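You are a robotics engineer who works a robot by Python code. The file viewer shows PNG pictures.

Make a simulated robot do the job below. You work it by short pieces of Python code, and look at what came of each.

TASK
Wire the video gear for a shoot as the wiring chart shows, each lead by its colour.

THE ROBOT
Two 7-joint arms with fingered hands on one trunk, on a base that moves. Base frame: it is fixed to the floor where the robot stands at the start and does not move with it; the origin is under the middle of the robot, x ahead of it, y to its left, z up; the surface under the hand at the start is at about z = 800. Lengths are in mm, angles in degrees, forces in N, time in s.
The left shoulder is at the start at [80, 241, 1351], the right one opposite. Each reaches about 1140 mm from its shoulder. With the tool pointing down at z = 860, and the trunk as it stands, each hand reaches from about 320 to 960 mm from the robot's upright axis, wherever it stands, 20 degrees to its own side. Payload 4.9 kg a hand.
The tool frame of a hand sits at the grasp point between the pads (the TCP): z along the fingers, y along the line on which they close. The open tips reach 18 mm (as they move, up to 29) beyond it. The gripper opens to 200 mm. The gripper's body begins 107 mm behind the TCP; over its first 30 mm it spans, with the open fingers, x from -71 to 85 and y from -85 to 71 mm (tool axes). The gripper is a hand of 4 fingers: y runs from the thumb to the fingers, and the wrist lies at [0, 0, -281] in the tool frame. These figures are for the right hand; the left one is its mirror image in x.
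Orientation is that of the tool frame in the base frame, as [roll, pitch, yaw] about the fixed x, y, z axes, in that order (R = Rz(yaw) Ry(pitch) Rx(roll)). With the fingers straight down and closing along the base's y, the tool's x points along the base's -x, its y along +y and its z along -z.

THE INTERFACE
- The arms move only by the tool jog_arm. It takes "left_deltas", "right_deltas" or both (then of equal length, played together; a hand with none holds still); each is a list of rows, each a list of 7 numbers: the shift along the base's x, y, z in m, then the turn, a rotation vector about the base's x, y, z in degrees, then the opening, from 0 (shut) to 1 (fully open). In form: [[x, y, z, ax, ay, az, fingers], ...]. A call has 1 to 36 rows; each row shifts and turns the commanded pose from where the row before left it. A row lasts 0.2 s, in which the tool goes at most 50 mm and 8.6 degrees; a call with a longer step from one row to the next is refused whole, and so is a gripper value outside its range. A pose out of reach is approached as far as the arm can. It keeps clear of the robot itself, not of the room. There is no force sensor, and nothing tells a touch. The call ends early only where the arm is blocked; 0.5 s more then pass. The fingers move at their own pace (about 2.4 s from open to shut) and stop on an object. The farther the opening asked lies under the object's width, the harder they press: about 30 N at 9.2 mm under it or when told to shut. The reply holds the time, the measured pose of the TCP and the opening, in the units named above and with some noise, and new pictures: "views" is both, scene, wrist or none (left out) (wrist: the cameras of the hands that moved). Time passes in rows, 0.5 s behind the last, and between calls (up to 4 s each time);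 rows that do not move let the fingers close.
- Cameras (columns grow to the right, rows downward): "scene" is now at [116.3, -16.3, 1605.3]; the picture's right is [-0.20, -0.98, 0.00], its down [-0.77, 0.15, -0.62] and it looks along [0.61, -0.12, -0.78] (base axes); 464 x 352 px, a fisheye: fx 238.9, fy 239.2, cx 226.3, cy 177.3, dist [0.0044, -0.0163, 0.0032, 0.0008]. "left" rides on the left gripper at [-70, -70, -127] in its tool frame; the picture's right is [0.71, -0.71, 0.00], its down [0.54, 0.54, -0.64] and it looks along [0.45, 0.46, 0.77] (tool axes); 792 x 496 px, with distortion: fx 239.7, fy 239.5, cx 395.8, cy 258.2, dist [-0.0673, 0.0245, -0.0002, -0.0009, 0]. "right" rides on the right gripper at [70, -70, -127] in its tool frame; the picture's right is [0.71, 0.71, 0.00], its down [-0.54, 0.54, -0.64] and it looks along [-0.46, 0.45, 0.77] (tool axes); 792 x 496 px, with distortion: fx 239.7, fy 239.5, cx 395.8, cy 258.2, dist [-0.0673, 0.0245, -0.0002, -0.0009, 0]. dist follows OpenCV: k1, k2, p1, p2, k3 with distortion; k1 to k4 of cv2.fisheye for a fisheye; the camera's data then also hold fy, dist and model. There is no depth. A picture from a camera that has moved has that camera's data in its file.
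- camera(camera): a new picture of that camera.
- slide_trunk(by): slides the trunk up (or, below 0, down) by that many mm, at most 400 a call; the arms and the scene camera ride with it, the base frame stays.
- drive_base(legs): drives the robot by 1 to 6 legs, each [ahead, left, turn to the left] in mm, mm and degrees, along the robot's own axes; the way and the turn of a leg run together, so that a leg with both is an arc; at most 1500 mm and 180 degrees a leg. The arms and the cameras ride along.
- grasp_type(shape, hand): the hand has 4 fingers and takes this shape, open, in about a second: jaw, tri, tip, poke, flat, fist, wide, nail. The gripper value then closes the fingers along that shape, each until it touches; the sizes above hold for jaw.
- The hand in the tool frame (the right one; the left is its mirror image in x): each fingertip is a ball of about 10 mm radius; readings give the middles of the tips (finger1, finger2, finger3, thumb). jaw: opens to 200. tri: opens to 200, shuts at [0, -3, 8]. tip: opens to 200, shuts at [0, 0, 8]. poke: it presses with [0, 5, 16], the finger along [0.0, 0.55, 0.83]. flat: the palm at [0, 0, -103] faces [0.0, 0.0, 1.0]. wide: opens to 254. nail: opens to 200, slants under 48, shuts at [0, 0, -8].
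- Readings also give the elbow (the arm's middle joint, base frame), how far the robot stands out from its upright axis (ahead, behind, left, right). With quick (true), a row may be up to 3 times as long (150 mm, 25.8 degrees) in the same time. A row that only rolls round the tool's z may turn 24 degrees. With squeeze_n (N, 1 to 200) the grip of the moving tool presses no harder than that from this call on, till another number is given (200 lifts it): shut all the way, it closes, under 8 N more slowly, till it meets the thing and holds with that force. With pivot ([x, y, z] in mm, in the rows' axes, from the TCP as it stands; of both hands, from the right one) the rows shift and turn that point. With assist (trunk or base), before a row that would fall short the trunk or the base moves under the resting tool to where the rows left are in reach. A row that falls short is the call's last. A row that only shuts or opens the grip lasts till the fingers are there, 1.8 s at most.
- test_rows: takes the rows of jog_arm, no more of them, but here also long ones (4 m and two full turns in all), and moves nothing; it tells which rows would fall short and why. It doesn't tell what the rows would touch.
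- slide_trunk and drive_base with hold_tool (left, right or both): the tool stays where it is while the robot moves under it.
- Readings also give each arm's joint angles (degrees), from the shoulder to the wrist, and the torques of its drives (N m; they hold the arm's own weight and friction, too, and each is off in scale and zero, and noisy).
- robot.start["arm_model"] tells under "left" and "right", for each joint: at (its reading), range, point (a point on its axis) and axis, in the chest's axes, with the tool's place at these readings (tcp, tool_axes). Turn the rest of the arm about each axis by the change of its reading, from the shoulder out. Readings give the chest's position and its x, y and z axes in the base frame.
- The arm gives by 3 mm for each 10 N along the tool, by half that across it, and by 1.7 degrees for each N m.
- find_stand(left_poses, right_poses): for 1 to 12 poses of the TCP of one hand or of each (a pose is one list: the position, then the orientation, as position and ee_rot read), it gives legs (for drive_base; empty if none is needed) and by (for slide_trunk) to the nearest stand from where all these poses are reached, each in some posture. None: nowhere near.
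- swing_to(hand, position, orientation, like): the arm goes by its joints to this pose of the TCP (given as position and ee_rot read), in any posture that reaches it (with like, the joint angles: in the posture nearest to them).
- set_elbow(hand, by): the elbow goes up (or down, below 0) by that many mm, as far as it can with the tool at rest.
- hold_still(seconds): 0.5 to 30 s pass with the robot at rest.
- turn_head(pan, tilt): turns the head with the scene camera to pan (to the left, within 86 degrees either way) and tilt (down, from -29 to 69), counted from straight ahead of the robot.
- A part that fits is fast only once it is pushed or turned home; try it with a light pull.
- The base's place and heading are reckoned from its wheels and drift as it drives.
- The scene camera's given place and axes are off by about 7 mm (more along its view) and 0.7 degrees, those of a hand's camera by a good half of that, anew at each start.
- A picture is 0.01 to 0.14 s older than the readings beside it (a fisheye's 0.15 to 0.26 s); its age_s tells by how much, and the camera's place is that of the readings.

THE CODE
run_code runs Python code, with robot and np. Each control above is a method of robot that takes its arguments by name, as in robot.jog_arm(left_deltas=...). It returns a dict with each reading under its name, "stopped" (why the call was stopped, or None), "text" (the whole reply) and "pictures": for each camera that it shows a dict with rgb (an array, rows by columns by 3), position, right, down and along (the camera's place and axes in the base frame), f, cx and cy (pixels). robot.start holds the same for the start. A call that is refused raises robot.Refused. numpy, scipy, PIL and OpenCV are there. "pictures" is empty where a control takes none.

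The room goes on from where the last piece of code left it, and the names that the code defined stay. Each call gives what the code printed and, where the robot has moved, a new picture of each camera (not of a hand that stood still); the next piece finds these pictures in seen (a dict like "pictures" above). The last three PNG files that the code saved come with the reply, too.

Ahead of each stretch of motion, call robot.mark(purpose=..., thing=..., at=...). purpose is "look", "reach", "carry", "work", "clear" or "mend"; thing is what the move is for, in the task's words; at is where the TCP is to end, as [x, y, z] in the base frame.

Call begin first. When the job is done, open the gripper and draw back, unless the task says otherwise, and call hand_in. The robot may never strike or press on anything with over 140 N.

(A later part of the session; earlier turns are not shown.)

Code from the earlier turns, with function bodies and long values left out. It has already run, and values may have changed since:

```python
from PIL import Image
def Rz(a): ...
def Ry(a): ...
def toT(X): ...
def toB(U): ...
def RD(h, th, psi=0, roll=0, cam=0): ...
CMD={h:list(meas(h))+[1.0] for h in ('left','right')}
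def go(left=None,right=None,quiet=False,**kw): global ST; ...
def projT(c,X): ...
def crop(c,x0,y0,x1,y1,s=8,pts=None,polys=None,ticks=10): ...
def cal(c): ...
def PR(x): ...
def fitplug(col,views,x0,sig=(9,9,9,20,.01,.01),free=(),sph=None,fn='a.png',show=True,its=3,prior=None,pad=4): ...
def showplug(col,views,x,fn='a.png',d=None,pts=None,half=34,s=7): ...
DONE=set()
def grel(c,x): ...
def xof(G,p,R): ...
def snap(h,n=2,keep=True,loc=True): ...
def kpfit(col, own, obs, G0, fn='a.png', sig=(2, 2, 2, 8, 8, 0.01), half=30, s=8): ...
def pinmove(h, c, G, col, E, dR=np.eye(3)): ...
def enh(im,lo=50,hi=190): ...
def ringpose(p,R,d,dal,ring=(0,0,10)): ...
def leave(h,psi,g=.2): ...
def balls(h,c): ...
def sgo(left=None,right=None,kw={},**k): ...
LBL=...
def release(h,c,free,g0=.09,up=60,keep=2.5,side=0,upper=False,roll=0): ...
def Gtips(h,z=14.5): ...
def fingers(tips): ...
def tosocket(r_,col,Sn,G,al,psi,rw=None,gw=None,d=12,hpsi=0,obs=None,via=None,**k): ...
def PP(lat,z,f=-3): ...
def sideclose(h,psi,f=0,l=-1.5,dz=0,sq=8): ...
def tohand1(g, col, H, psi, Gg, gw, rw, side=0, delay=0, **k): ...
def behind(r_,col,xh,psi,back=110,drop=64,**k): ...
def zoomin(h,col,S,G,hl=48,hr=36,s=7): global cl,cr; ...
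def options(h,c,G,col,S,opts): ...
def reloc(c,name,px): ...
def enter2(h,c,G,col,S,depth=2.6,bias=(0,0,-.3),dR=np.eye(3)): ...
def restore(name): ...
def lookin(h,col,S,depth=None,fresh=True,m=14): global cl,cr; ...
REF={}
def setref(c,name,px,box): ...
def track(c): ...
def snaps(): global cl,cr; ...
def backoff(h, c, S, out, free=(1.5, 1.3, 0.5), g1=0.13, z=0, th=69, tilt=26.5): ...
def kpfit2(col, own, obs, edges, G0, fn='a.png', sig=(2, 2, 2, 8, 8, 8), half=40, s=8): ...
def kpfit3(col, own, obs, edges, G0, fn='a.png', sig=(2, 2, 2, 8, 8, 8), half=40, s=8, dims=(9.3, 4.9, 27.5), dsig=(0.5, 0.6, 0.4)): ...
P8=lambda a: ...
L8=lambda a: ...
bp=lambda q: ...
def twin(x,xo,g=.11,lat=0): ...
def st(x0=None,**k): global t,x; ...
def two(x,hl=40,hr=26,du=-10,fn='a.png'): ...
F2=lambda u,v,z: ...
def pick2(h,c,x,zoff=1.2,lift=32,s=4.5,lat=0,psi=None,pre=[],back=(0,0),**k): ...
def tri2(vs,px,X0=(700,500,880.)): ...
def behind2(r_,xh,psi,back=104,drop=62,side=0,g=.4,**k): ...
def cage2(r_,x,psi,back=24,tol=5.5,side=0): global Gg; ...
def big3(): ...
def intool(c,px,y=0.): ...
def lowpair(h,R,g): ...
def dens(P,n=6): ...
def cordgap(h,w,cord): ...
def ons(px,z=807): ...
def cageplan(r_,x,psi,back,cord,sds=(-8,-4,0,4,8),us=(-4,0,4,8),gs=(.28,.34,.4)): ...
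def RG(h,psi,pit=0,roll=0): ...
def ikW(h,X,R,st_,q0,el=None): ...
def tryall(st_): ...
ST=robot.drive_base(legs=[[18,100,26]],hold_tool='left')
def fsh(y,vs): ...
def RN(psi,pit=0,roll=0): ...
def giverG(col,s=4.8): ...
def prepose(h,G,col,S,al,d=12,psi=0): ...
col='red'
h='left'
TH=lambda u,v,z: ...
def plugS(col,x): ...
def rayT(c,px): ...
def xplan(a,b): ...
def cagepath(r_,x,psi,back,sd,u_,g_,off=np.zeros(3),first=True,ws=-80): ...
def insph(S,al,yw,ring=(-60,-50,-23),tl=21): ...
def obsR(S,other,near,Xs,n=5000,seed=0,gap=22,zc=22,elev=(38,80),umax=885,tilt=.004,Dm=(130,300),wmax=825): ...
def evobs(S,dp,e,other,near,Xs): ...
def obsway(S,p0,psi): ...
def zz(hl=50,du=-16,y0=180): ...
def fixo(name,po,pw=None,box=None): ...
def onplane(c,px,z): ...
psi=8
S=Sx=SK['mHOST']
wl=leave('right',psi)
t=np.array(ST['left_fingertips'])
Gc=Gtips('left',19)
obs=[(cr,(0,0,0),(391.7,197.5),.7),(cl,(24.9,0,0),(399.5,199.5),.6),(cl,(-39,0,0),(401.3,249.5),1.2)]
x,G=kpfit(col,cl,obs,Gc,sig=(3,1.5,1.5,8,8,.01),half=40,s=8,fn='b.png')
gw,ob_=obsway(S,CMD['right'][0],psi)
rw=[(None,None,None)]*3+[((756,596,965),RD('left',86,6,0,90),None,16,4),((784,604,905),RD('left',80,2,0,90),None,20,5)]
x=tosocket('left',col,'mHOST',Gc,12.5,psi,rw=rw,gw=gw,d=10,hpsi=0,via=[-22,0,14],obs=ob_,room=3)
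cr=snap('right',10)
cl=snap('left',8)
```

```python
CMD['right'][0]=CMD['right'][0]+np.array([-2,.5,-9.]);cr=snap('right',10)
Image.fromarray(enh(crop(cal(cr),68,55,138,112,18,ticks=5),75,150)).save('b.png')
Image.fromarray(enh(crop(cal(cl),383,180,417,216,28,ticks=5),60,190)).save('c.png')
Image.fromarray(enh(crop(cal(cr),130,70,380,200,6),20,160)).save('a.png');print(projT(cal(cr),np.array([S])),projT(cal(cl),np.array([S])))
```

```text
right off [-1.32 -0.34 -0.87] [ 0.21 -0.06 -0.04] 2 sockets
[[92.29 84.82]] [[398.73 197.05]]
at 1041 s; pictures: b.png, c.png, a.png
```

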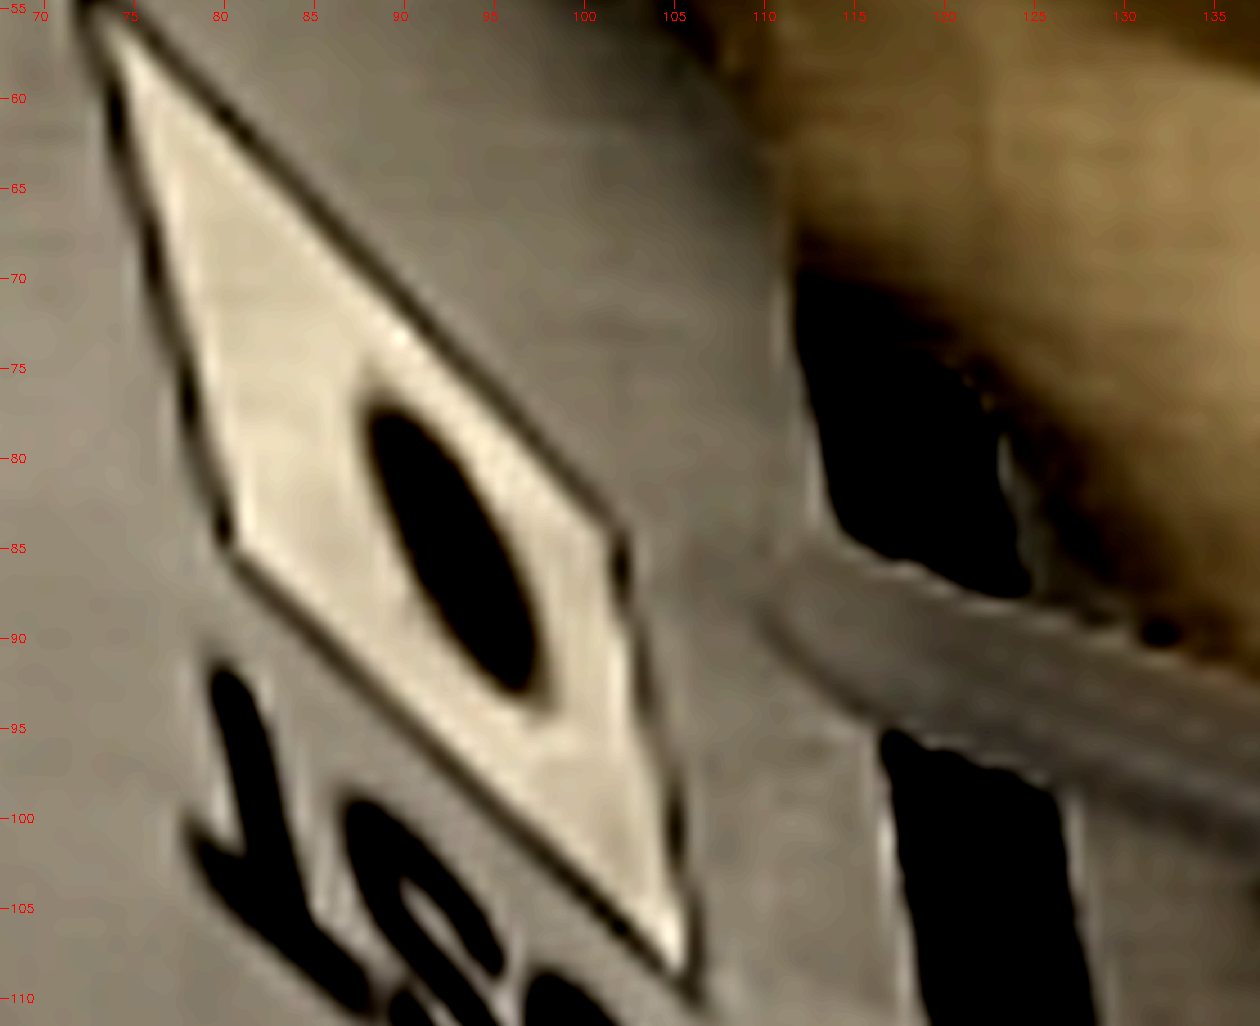

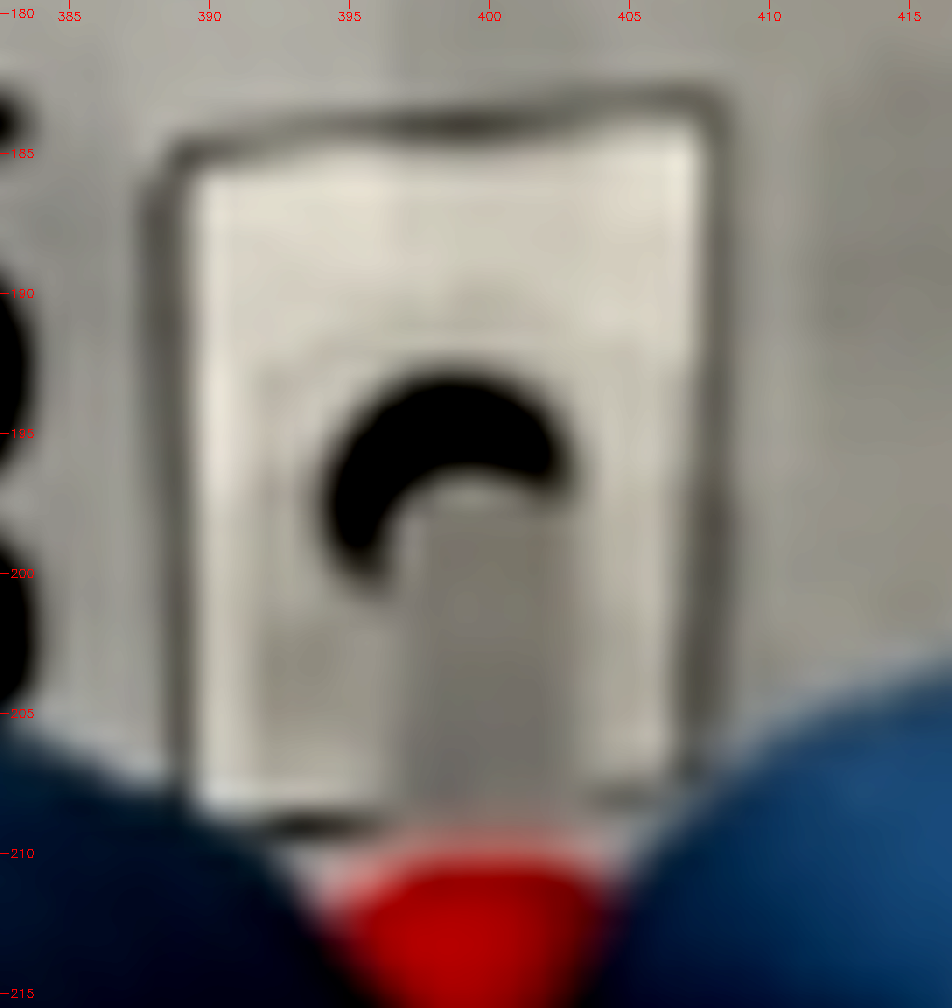

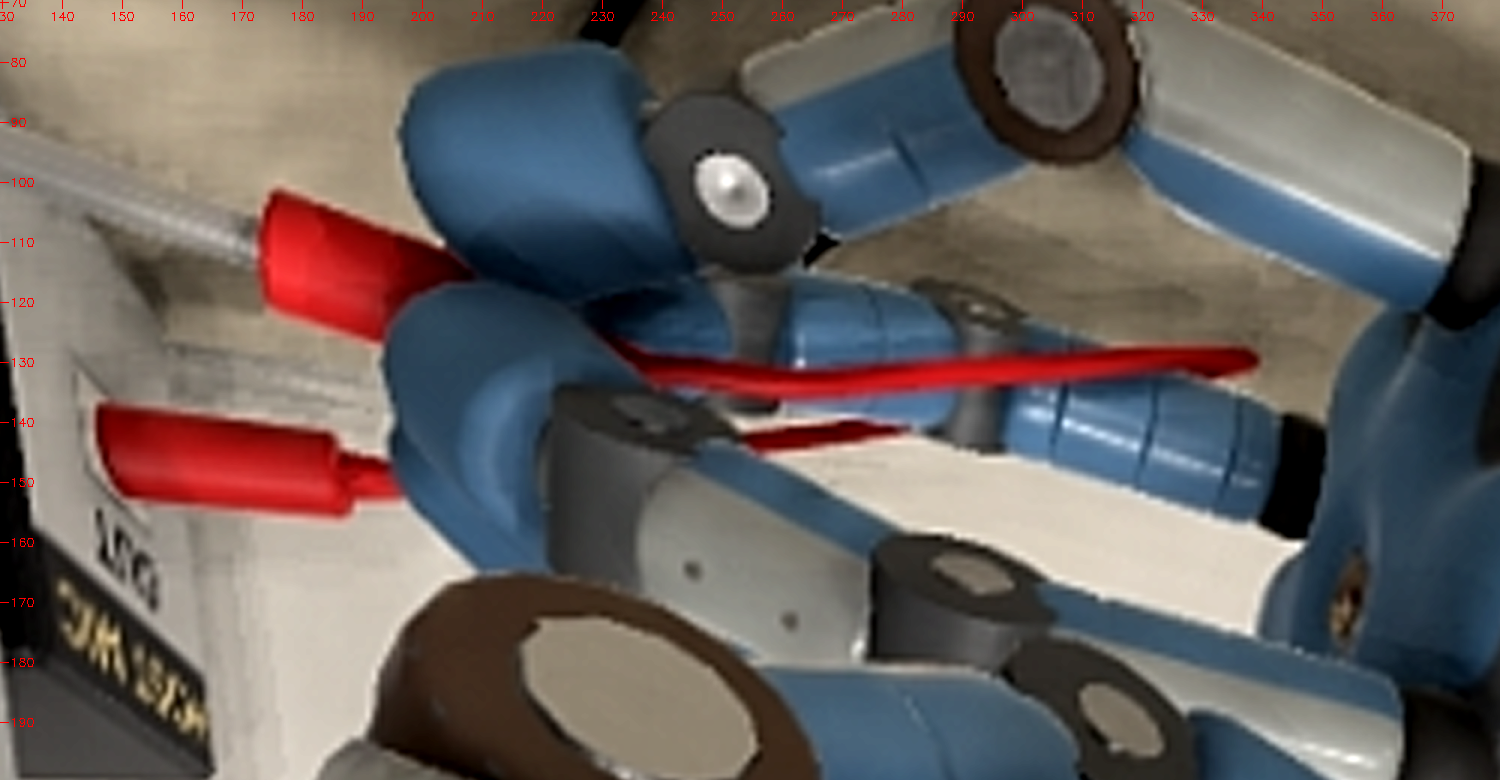

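```python
fixo('mHOST',(92.7,85.1),(398.6,197.2),box=(70,90,104,130))
obs=[(cr,0,(175,111.3),.6),(cr,28,(109.5,87.5),np.array([2,.8])),(cl,24.9,(399.7,199.9),np.array([.4,.6])),(cl,-39,(400.5,250),np.array([.8,1.2]))]
x,G=kpfit2(col,cl,obs,[(cr,(0,0),(120,91.3),.4),(cr,(0,0),(135,96.5),.4),(cr,(0,0),(165,107.7),.5),(cr,(0,0),(190,116.5),.6),(cl,(0,0),(399.9,207),.5)],Gc,sig=(3,2,2,6,8,.01),half=48,s=7,fn='b.png')
print(G[0],G[1][:,0],(balls('left',cl)-x[:3])@PR(x));options(h,cl,G,col,S,[(0,0,0),(0,0,-2),(0,0,-3),(0,0,-4),(0,0,-5)])
```

```text
off [-1.47 -0.32 -0.95]
off [1.59 0.65 0.83]
res [-0.7 -0.7  1.8  0.4  0.7 -0.8 -0.5  0.9 -0.4 -0.7  0.4  0.2  0.2] 
plug [857.17 607.3  850.4   -4.46 -13.25  -0.17] pin-socket [-9.3  -4.17  1.09] +- [0.3  0.48 0.27]
[-1.67 -2.67 18.2 ] [-0.05 -0.06  1.  ] [[-13.88  -7.62  11.5 ]
 [ -9.56   9.63   9.91]
 [-12.38  12.33  -9.26]
 [ -9.62  -9.45  -9.85]]
(0, 0, 0) table 6.7 66 [863.48 611.48 849.35  -4.44 -13.12   0.01]
(0, 0, -2) table 3.1 66 [863.17 611.48 847.92  -4.4  -11.12   0.17]
(0, 0, -3) table 1.2 66 [863.03 611.48 847.2   -4.39 -10.13   0.25]
(0, 0, -4) table -0.6 66 [862.91 611.48 846.48  -4.38  -9.13   0.32]
(0, 0, -5) table -2.4 66 [862.79 611.48 845.76  -4.37  -8.13   0.4 ]
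at 1041 s; pictures: b.png
```

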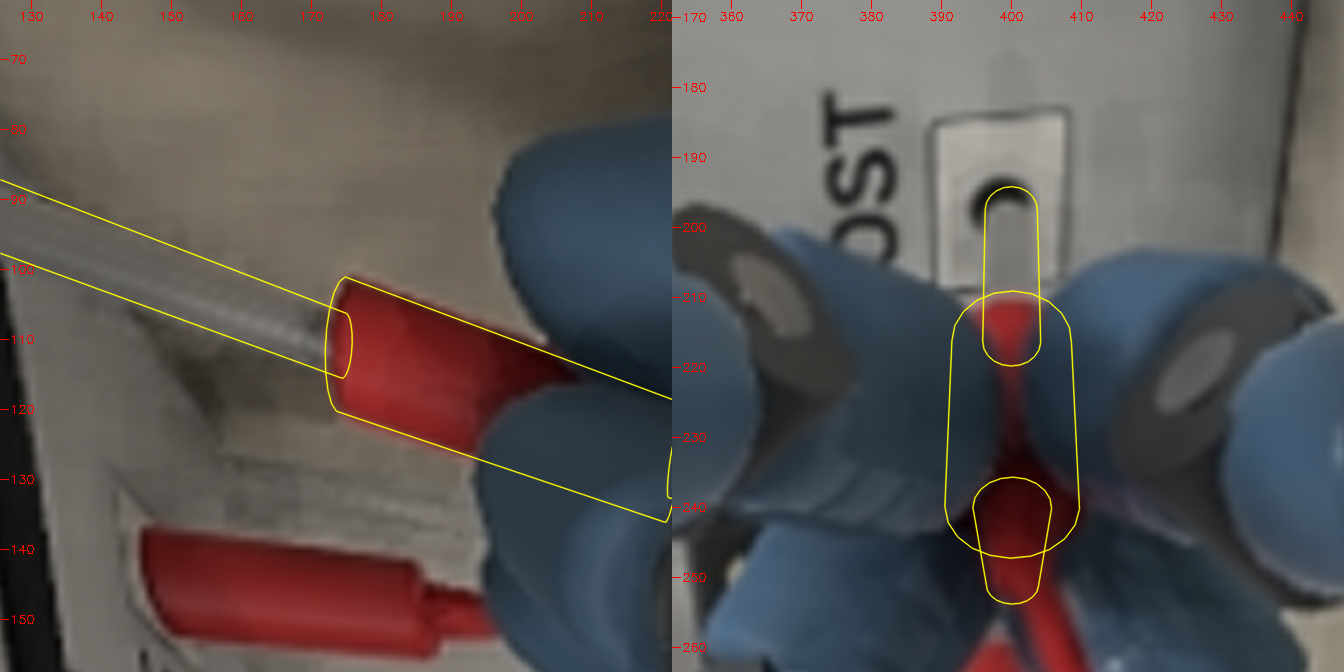

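```python
robot.mark(purpose='work',thing='red plug into '+LBL['mHOST'],at=toB(CMD[h][0]+[38,3,-8]).tolist())
pa,Ra=pinmove(h,cl,G,col,S+[-2.5,-.3,.2],Rz(4)@Ry(-3.2));sgo(left=[(pa,Ra,None,3.5,2.5)],room=2,table=-2,kw=dict(quiet=True));st(hl=56,hr=26,du=-14)
```

```text
{'l:table': (2.1, 2, 66)} 3 rows
left off [ 0.18 -0.81 -0.52] [ 0.15  0.29 -0.1 ] 2 sockets
right off [-1.65  0.06 -0.96] [ 0.2  -0.07 -0.06] 1 sockets
shift [-1.24 -0.22] off [-1.74 -1.1  -0.53]
pin [-3.9 -1.8 -1.3] ring [-56.3  -0.2   8.7] tilt 9.6 F [ 2.8  1.8 -0.5] r [14.6 11.8 14.1 15.7] table 1.7
at 1042 s; pictures: scene, left, a.png
```

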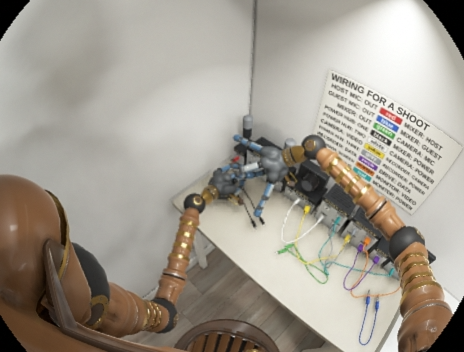

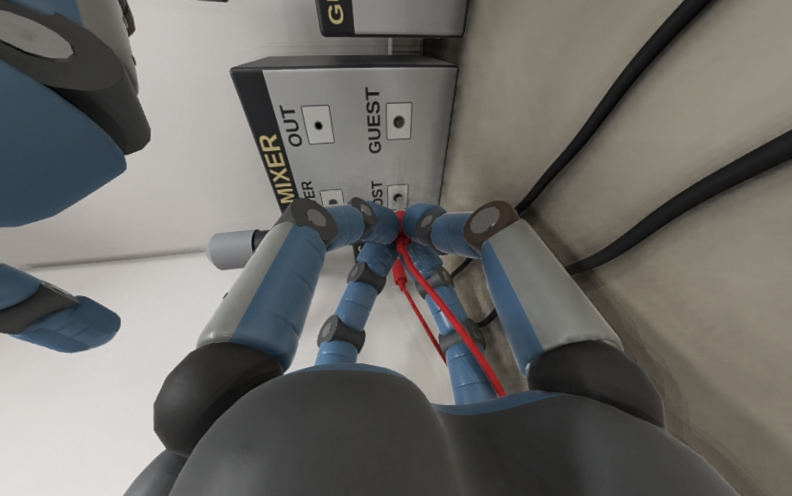

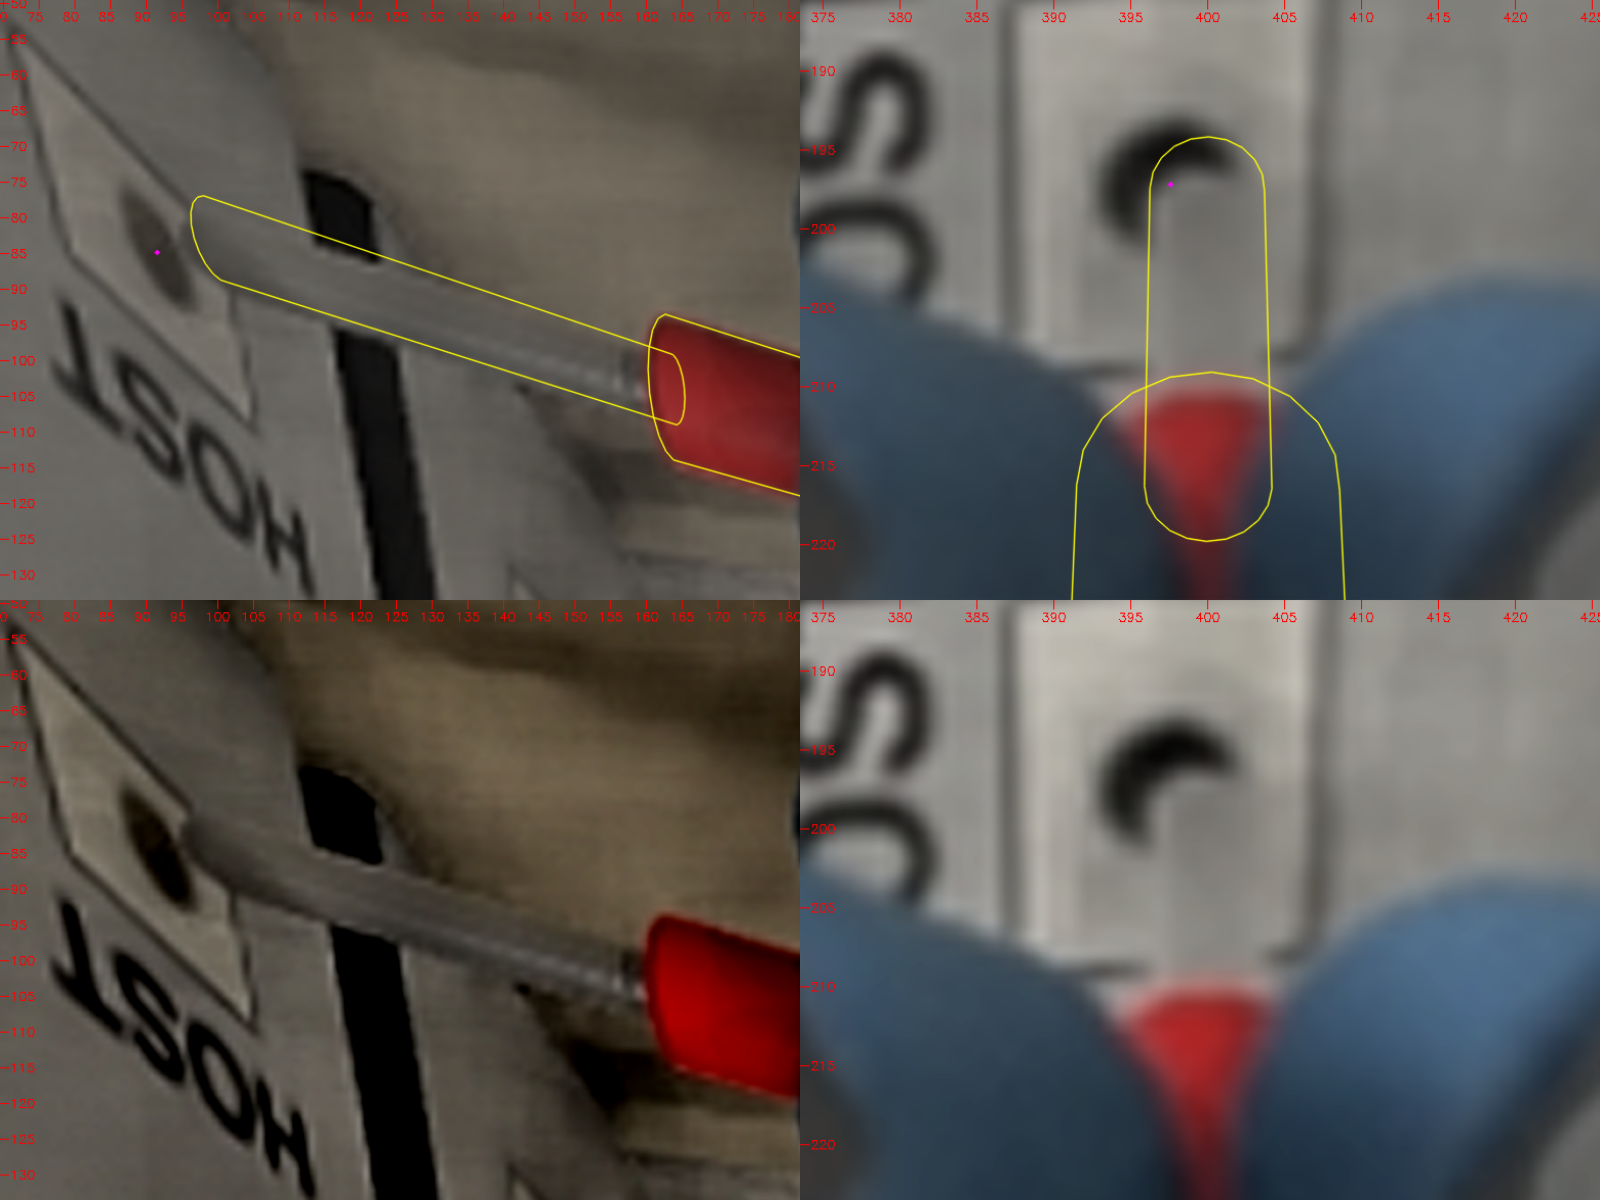

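```python
p,R,_=CMD[h]
go(left=[(p+[1.8,1.5,1.9],R,None,2.4),(p+[7.2,1.3,1.4],R,None,1.8)],quiet=True);st(hl=56,hr=26,du=-14)
```

```text
left off [-0.4  -0.12  1.  ] [-0.15  0.04 -0.22] 2 sockets
right off [-1.62  0.04 -0.92] [ 0.2  -0.07 -0.06] 1 sockets
shift [-1.01 -0.11] off [-1.72 -0.99 -0.6 ]
pin [2.7 0.  1.9] ring [-49.7   1.8  11.7] tilt 9.4 F [ 0.3 -0.  -0.4] r [14.6 11.8 14.1 15.7] table 4.7
at 1044 s; pictures: scene, left, a.png
```

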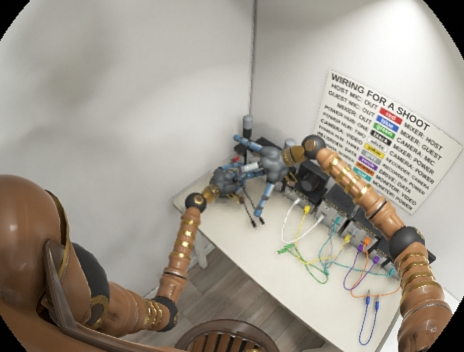

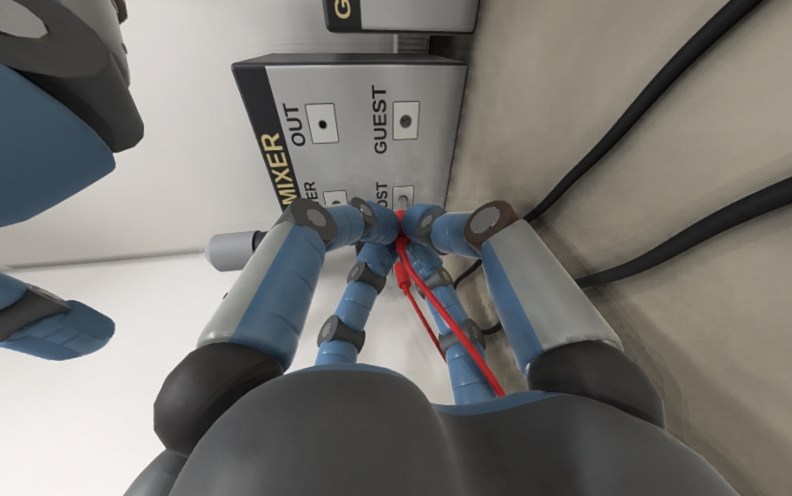

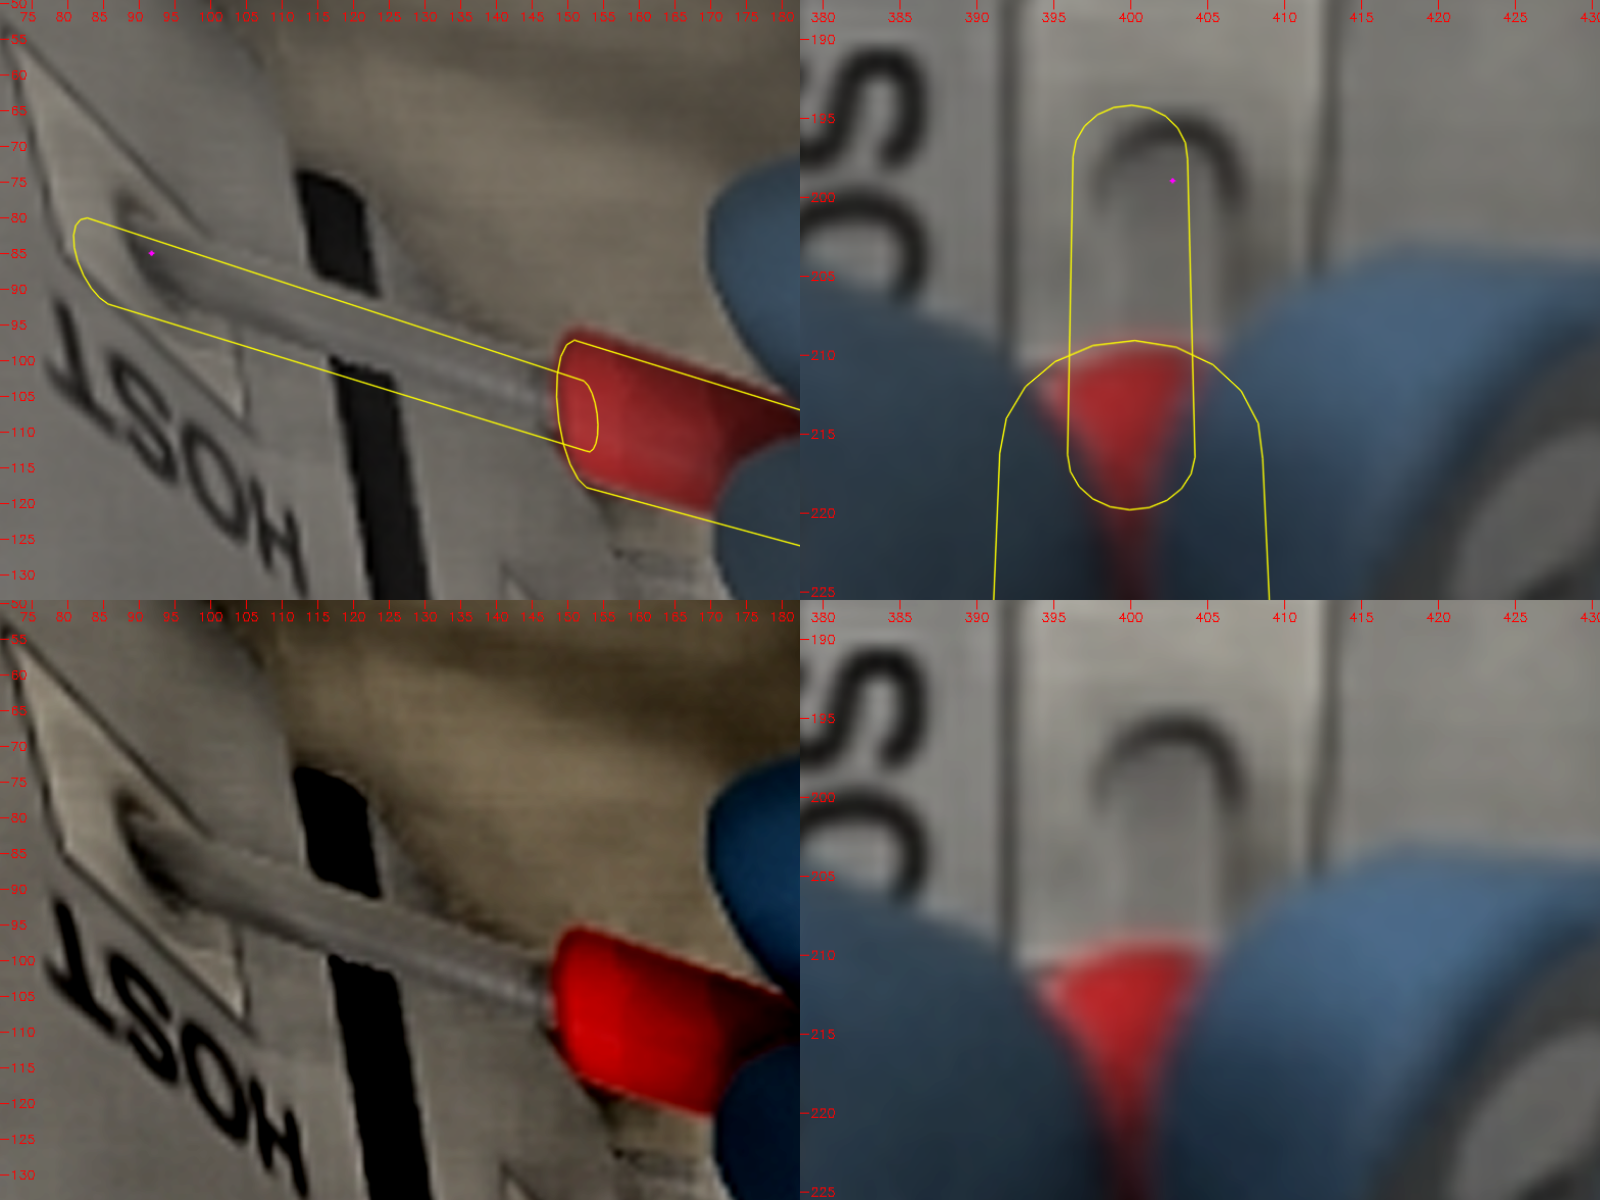

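```python
p,R,_=CMD[h];rg=(0,0,8.5)
w=[(*ringpose(p,R,[2,-.2,-2.4],3,rg),None,3,3),(*ringpose(p,R,[4.8,-1.2,-12.4],12.2,rg),None,2.8,3)]
sgo(left=w,table=-5,room=0,plugs=-3,kw=dict(quiet=True));st(np.r_[S-[14+21,0,0],0,0,0],hl=56,hr=26,du=-14)
```

```text
{'l:table': (2.4, 4, 66)} 5 rows
left off [-0.69 -0.1   1.75] [-0.1  -0.19 -0.02] 2 sockets
right off [-1.96  0.17 -0.88] [ 0.21 -0.08 -0.05] 1 sockets
shift [-2.28 -0.62] off [-1.9  -1.68 -0.21]
pin [  4.2  -1.  -20.1] ring [-45.5   0.2  -0.6] tilt 21.3 F [-3.7  0.8  3.2] r [13.6 11.1 14.1 16.8] table 2.0
at 1045 s; pictures: scene, left, a.png
```

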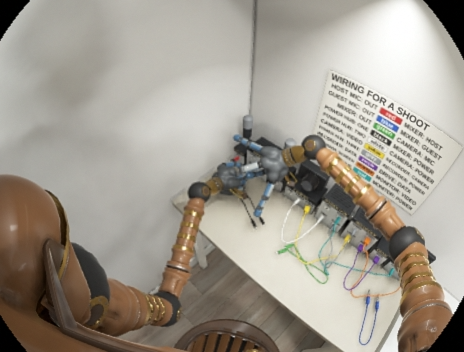

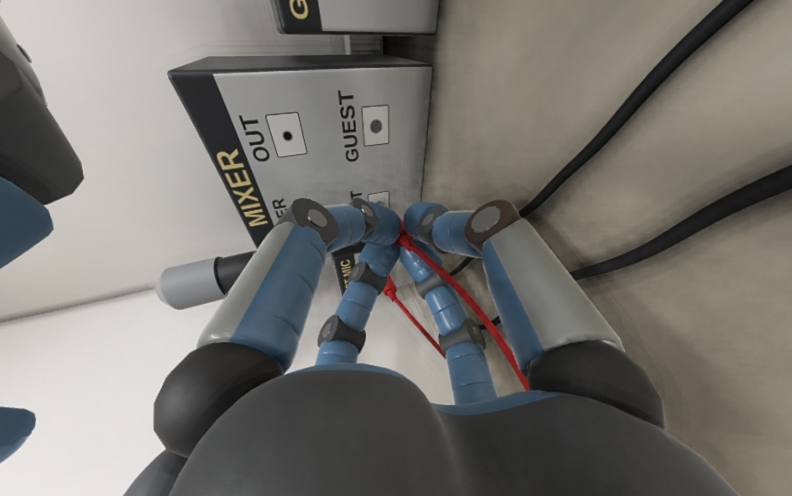

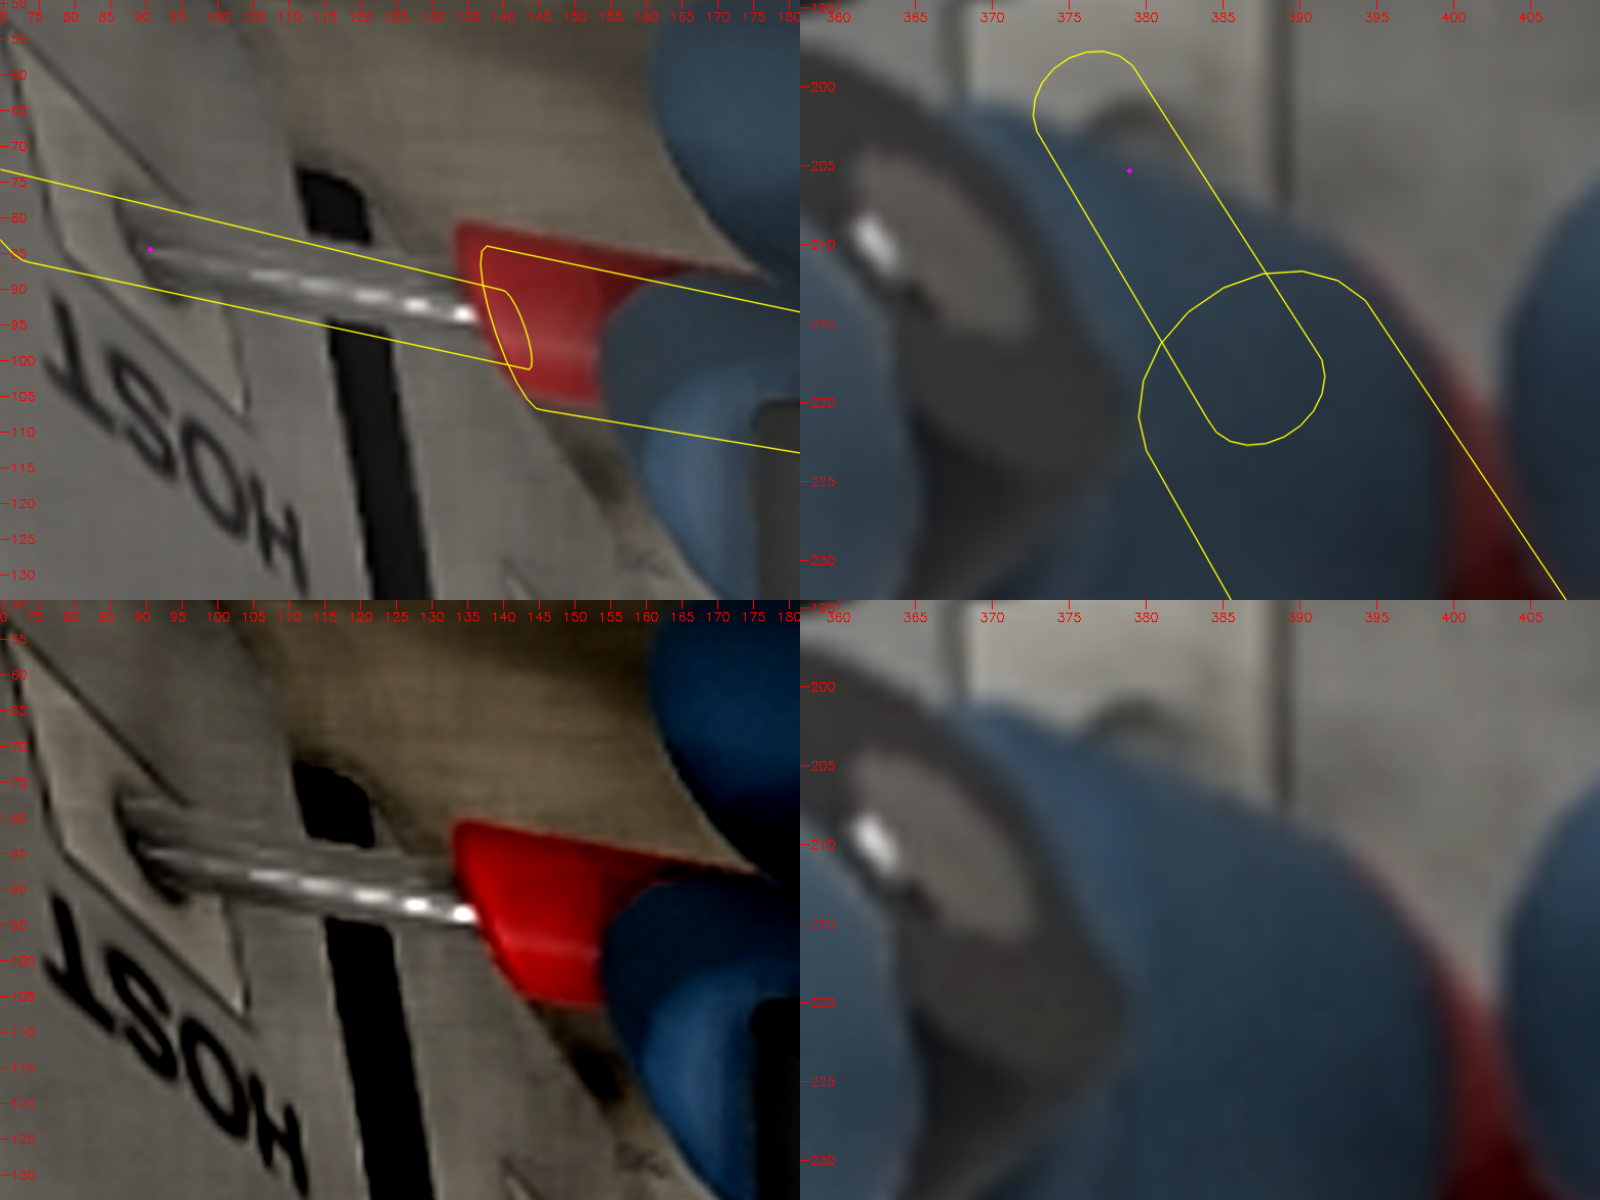

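```python
p,R,_=CMD[h]
w=[(*ringpose(p,R,[3,.7,.6],.5,rg),None,2,3),(*ringpose(p,R,[15,1.2,.7],.7,rg),None,2.5,3)]
go(left=w,quiet=True);st(np.r_[S-[14+5,0,0],0,0,0],hl=44,hr=26,du=-8)
```

```text
left off [-6.    0.86  2.37] [-0.21 -0.14  0.04] 2 sockets
right off [-2.53  0.12  0.04] [ 0.1  -0.17  0.  ] 1 sockets
shift [-4.04 -2.58] off [-1.85 -2.43  0.38]
pin [ 13.6   1.2 -19.4] ring [-35.9   1.4   0.6] tilt 22.0 F [-17.3  -2.2   5.8] r [13.6  9.8 12.7 17.6] table 4.4
at 1047 s; pictures: scene, left, a.png
```

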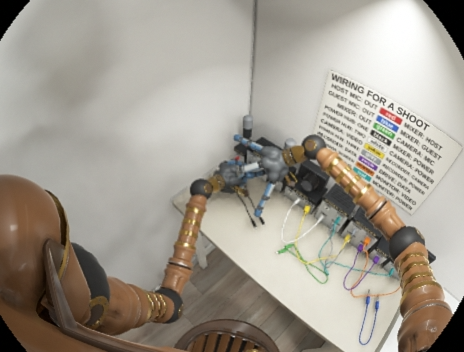

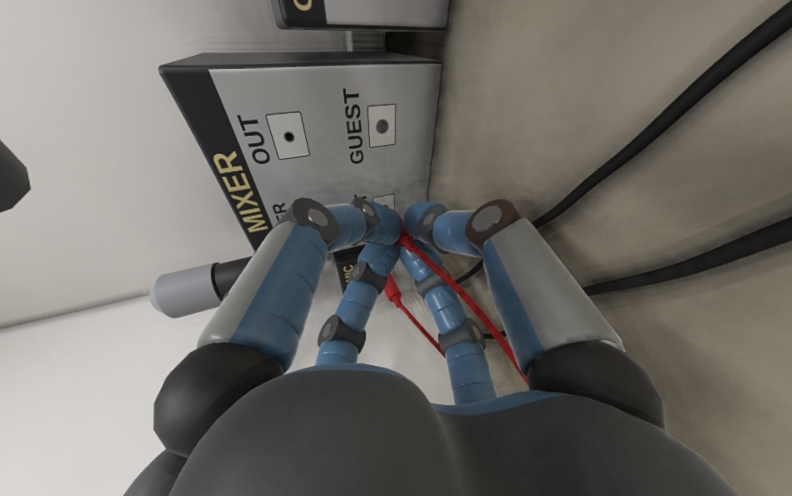

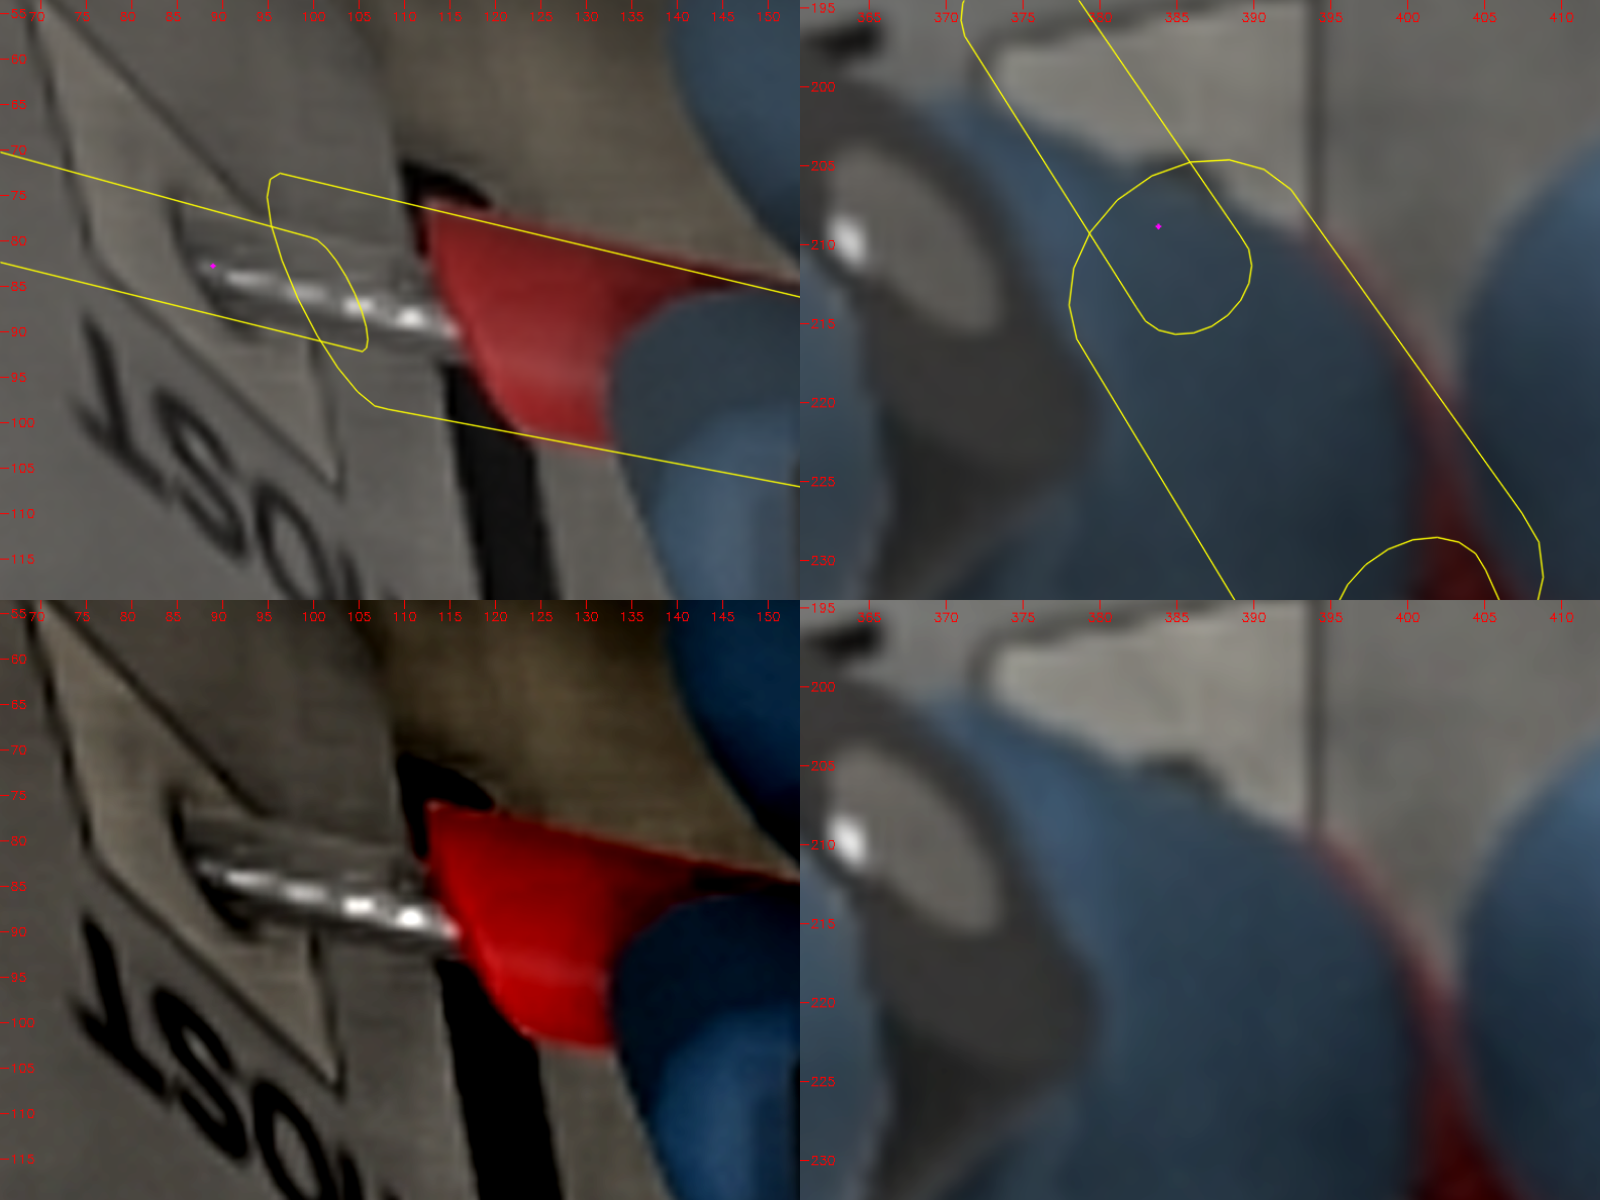

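```python
p,R,_=CMD[h]
w=[(*ringpose(p,R,[3,-.1,0],.7,rg),None,2,3),(*ringpose(p,R,[13.2,-.3,0],.7,rg),None,2.2,3)]
go(left=w,quiet=True);st(np.r_[S-[14,0,0],0,0,0],hl=40,hr=26,du=-8)
```

```text
left off [-6.75  0.95  2.93] [-0.09  0.07 -0.02] 2 sockets
right off [-2.34  0.26  0.02] [ 0.1  -0.17 -0.06] 1 sockets
shift [-4.53 -1.89] off [-2.17 -2.91  0.59]
pin [ 25.7   1.  -19.7] ring [-24.    1.3   1.5] tilt 22.9 F [-20.9  -1.7   5.5] r [13.9 10.  13.3 17.6] table 5.7
at 1049 s; pictures: scene, left, a.png
```

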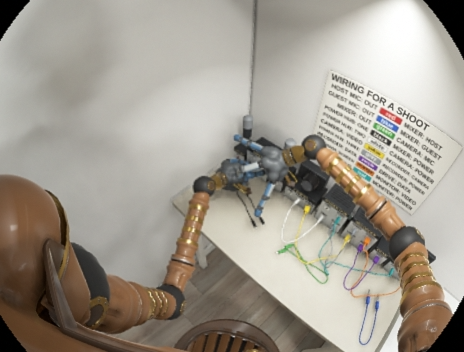

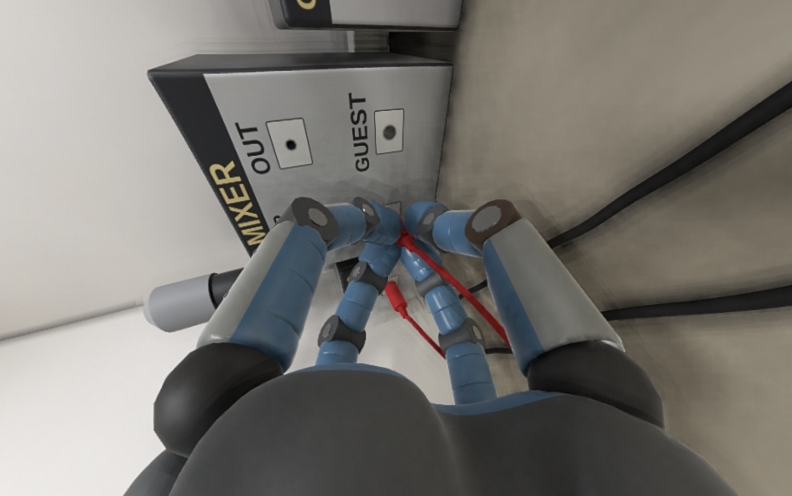

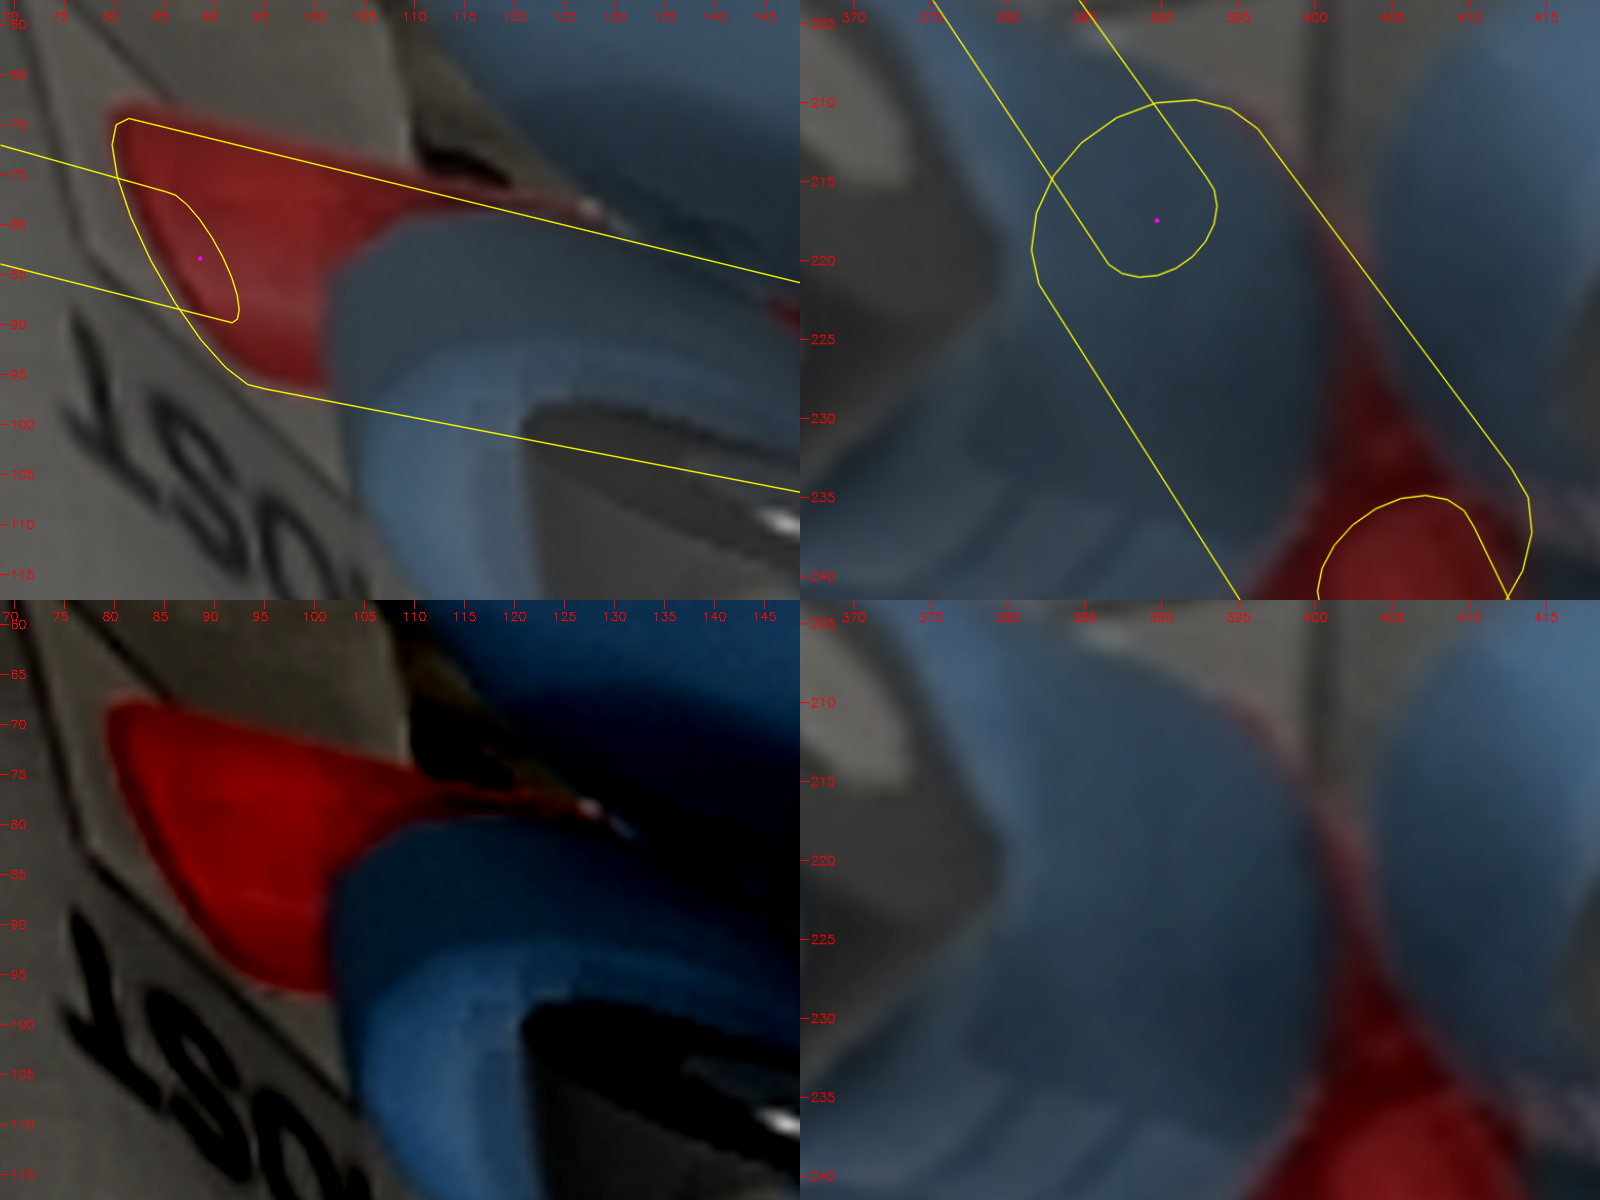

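```python
pr0=CMD['right'][0]
p,R,_=CMD[h];w=[(p+[1.3,0,0],R,None,2)]+release(h,cl,(-.5,-.5,1.2),g0=.095,keep=1.)[:5];p0,R0=w[3][0],w[3][1]
w=w+[(*ringpose(p0,R0,[-62,-3,42],8),.22,14,5),(*ringpose(p0,R0,[-100,-15,95],2),.25,20,5)]
wr=[(None,None,None),(None,None,None),(pr0+[-4,-45,45],RG('right',57,25,42),None,16),((735,380,1060),RG('right',45,14,26),None,26),((715,150,1060),RG('right',32,3,8),.3,40),((715,-60,1010),RN(27,0,5),.46,40),((730,-100,965),RN(27,0,5),.46,30)]
robot.mark(purpose='clear',thing='red plug, seated',at=toB(w[-1][0]).tolist())
sgo(left=w,right=wr,table=-5,room=0,plugs=-3,hands=6,v=True);DONE.add('mHOST');EXCL=set();REF.clear();cl=snap('left');cr=snap('right',4);cs=snap('scene');print(toT(ST['left_elbow']));big3()
```

```text
{'l:table': (2.7, 0, 66), 'l:hmic': (15.4, 2, 23), 'l:mixer': (-0.5, 0, 18), 'b:hands': (18.7, 0, 78, 54)} 26 rows
left [ -4.  -0.  10.  93.  28. -61.   3.   0.] [ -2.   8.  12. 118.  37. -43.  12.   0.]
right [  23.   57.  -95.   81.   70. -115.  -93.    0.] [ 98.  60. -70. 144.  97. -62. -22.   0.]
Traceback (most recent call last):
  File "code582", line 6, in <module>
    sgo(left=w,right=wr,table=-5,room=0,plugs=-3,hands=6,v=True);DONE.add('mHOST');EXCL=set();REF.clear();cl=snap('left');cr=snap('right',4);cs=snap('scene');print(toT(ST['left_elbow']));big3()
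    ~~~^^^^^^^^^^^^^^^^^^^^^^^^^^^^^^^^^^^^^^^^^^^^^^^^^^^^^^^^^
  File "code151", line 35, in sgo
    safe(left,right,**k);return go(left=left,right=right,**kw)
    ~~~~^^^^^^^^^^^^^^^^
  File "code151", line 33, in safe
    if bad: raise RuntimeError(str(bad))
            ^^^^^^^^^^^^^^^^^^^^^^^^^^^^
RuntimeError: {('l', 'mixer'): (-0.5, 0, 18)}
at 1049 s; pictures: scene
```

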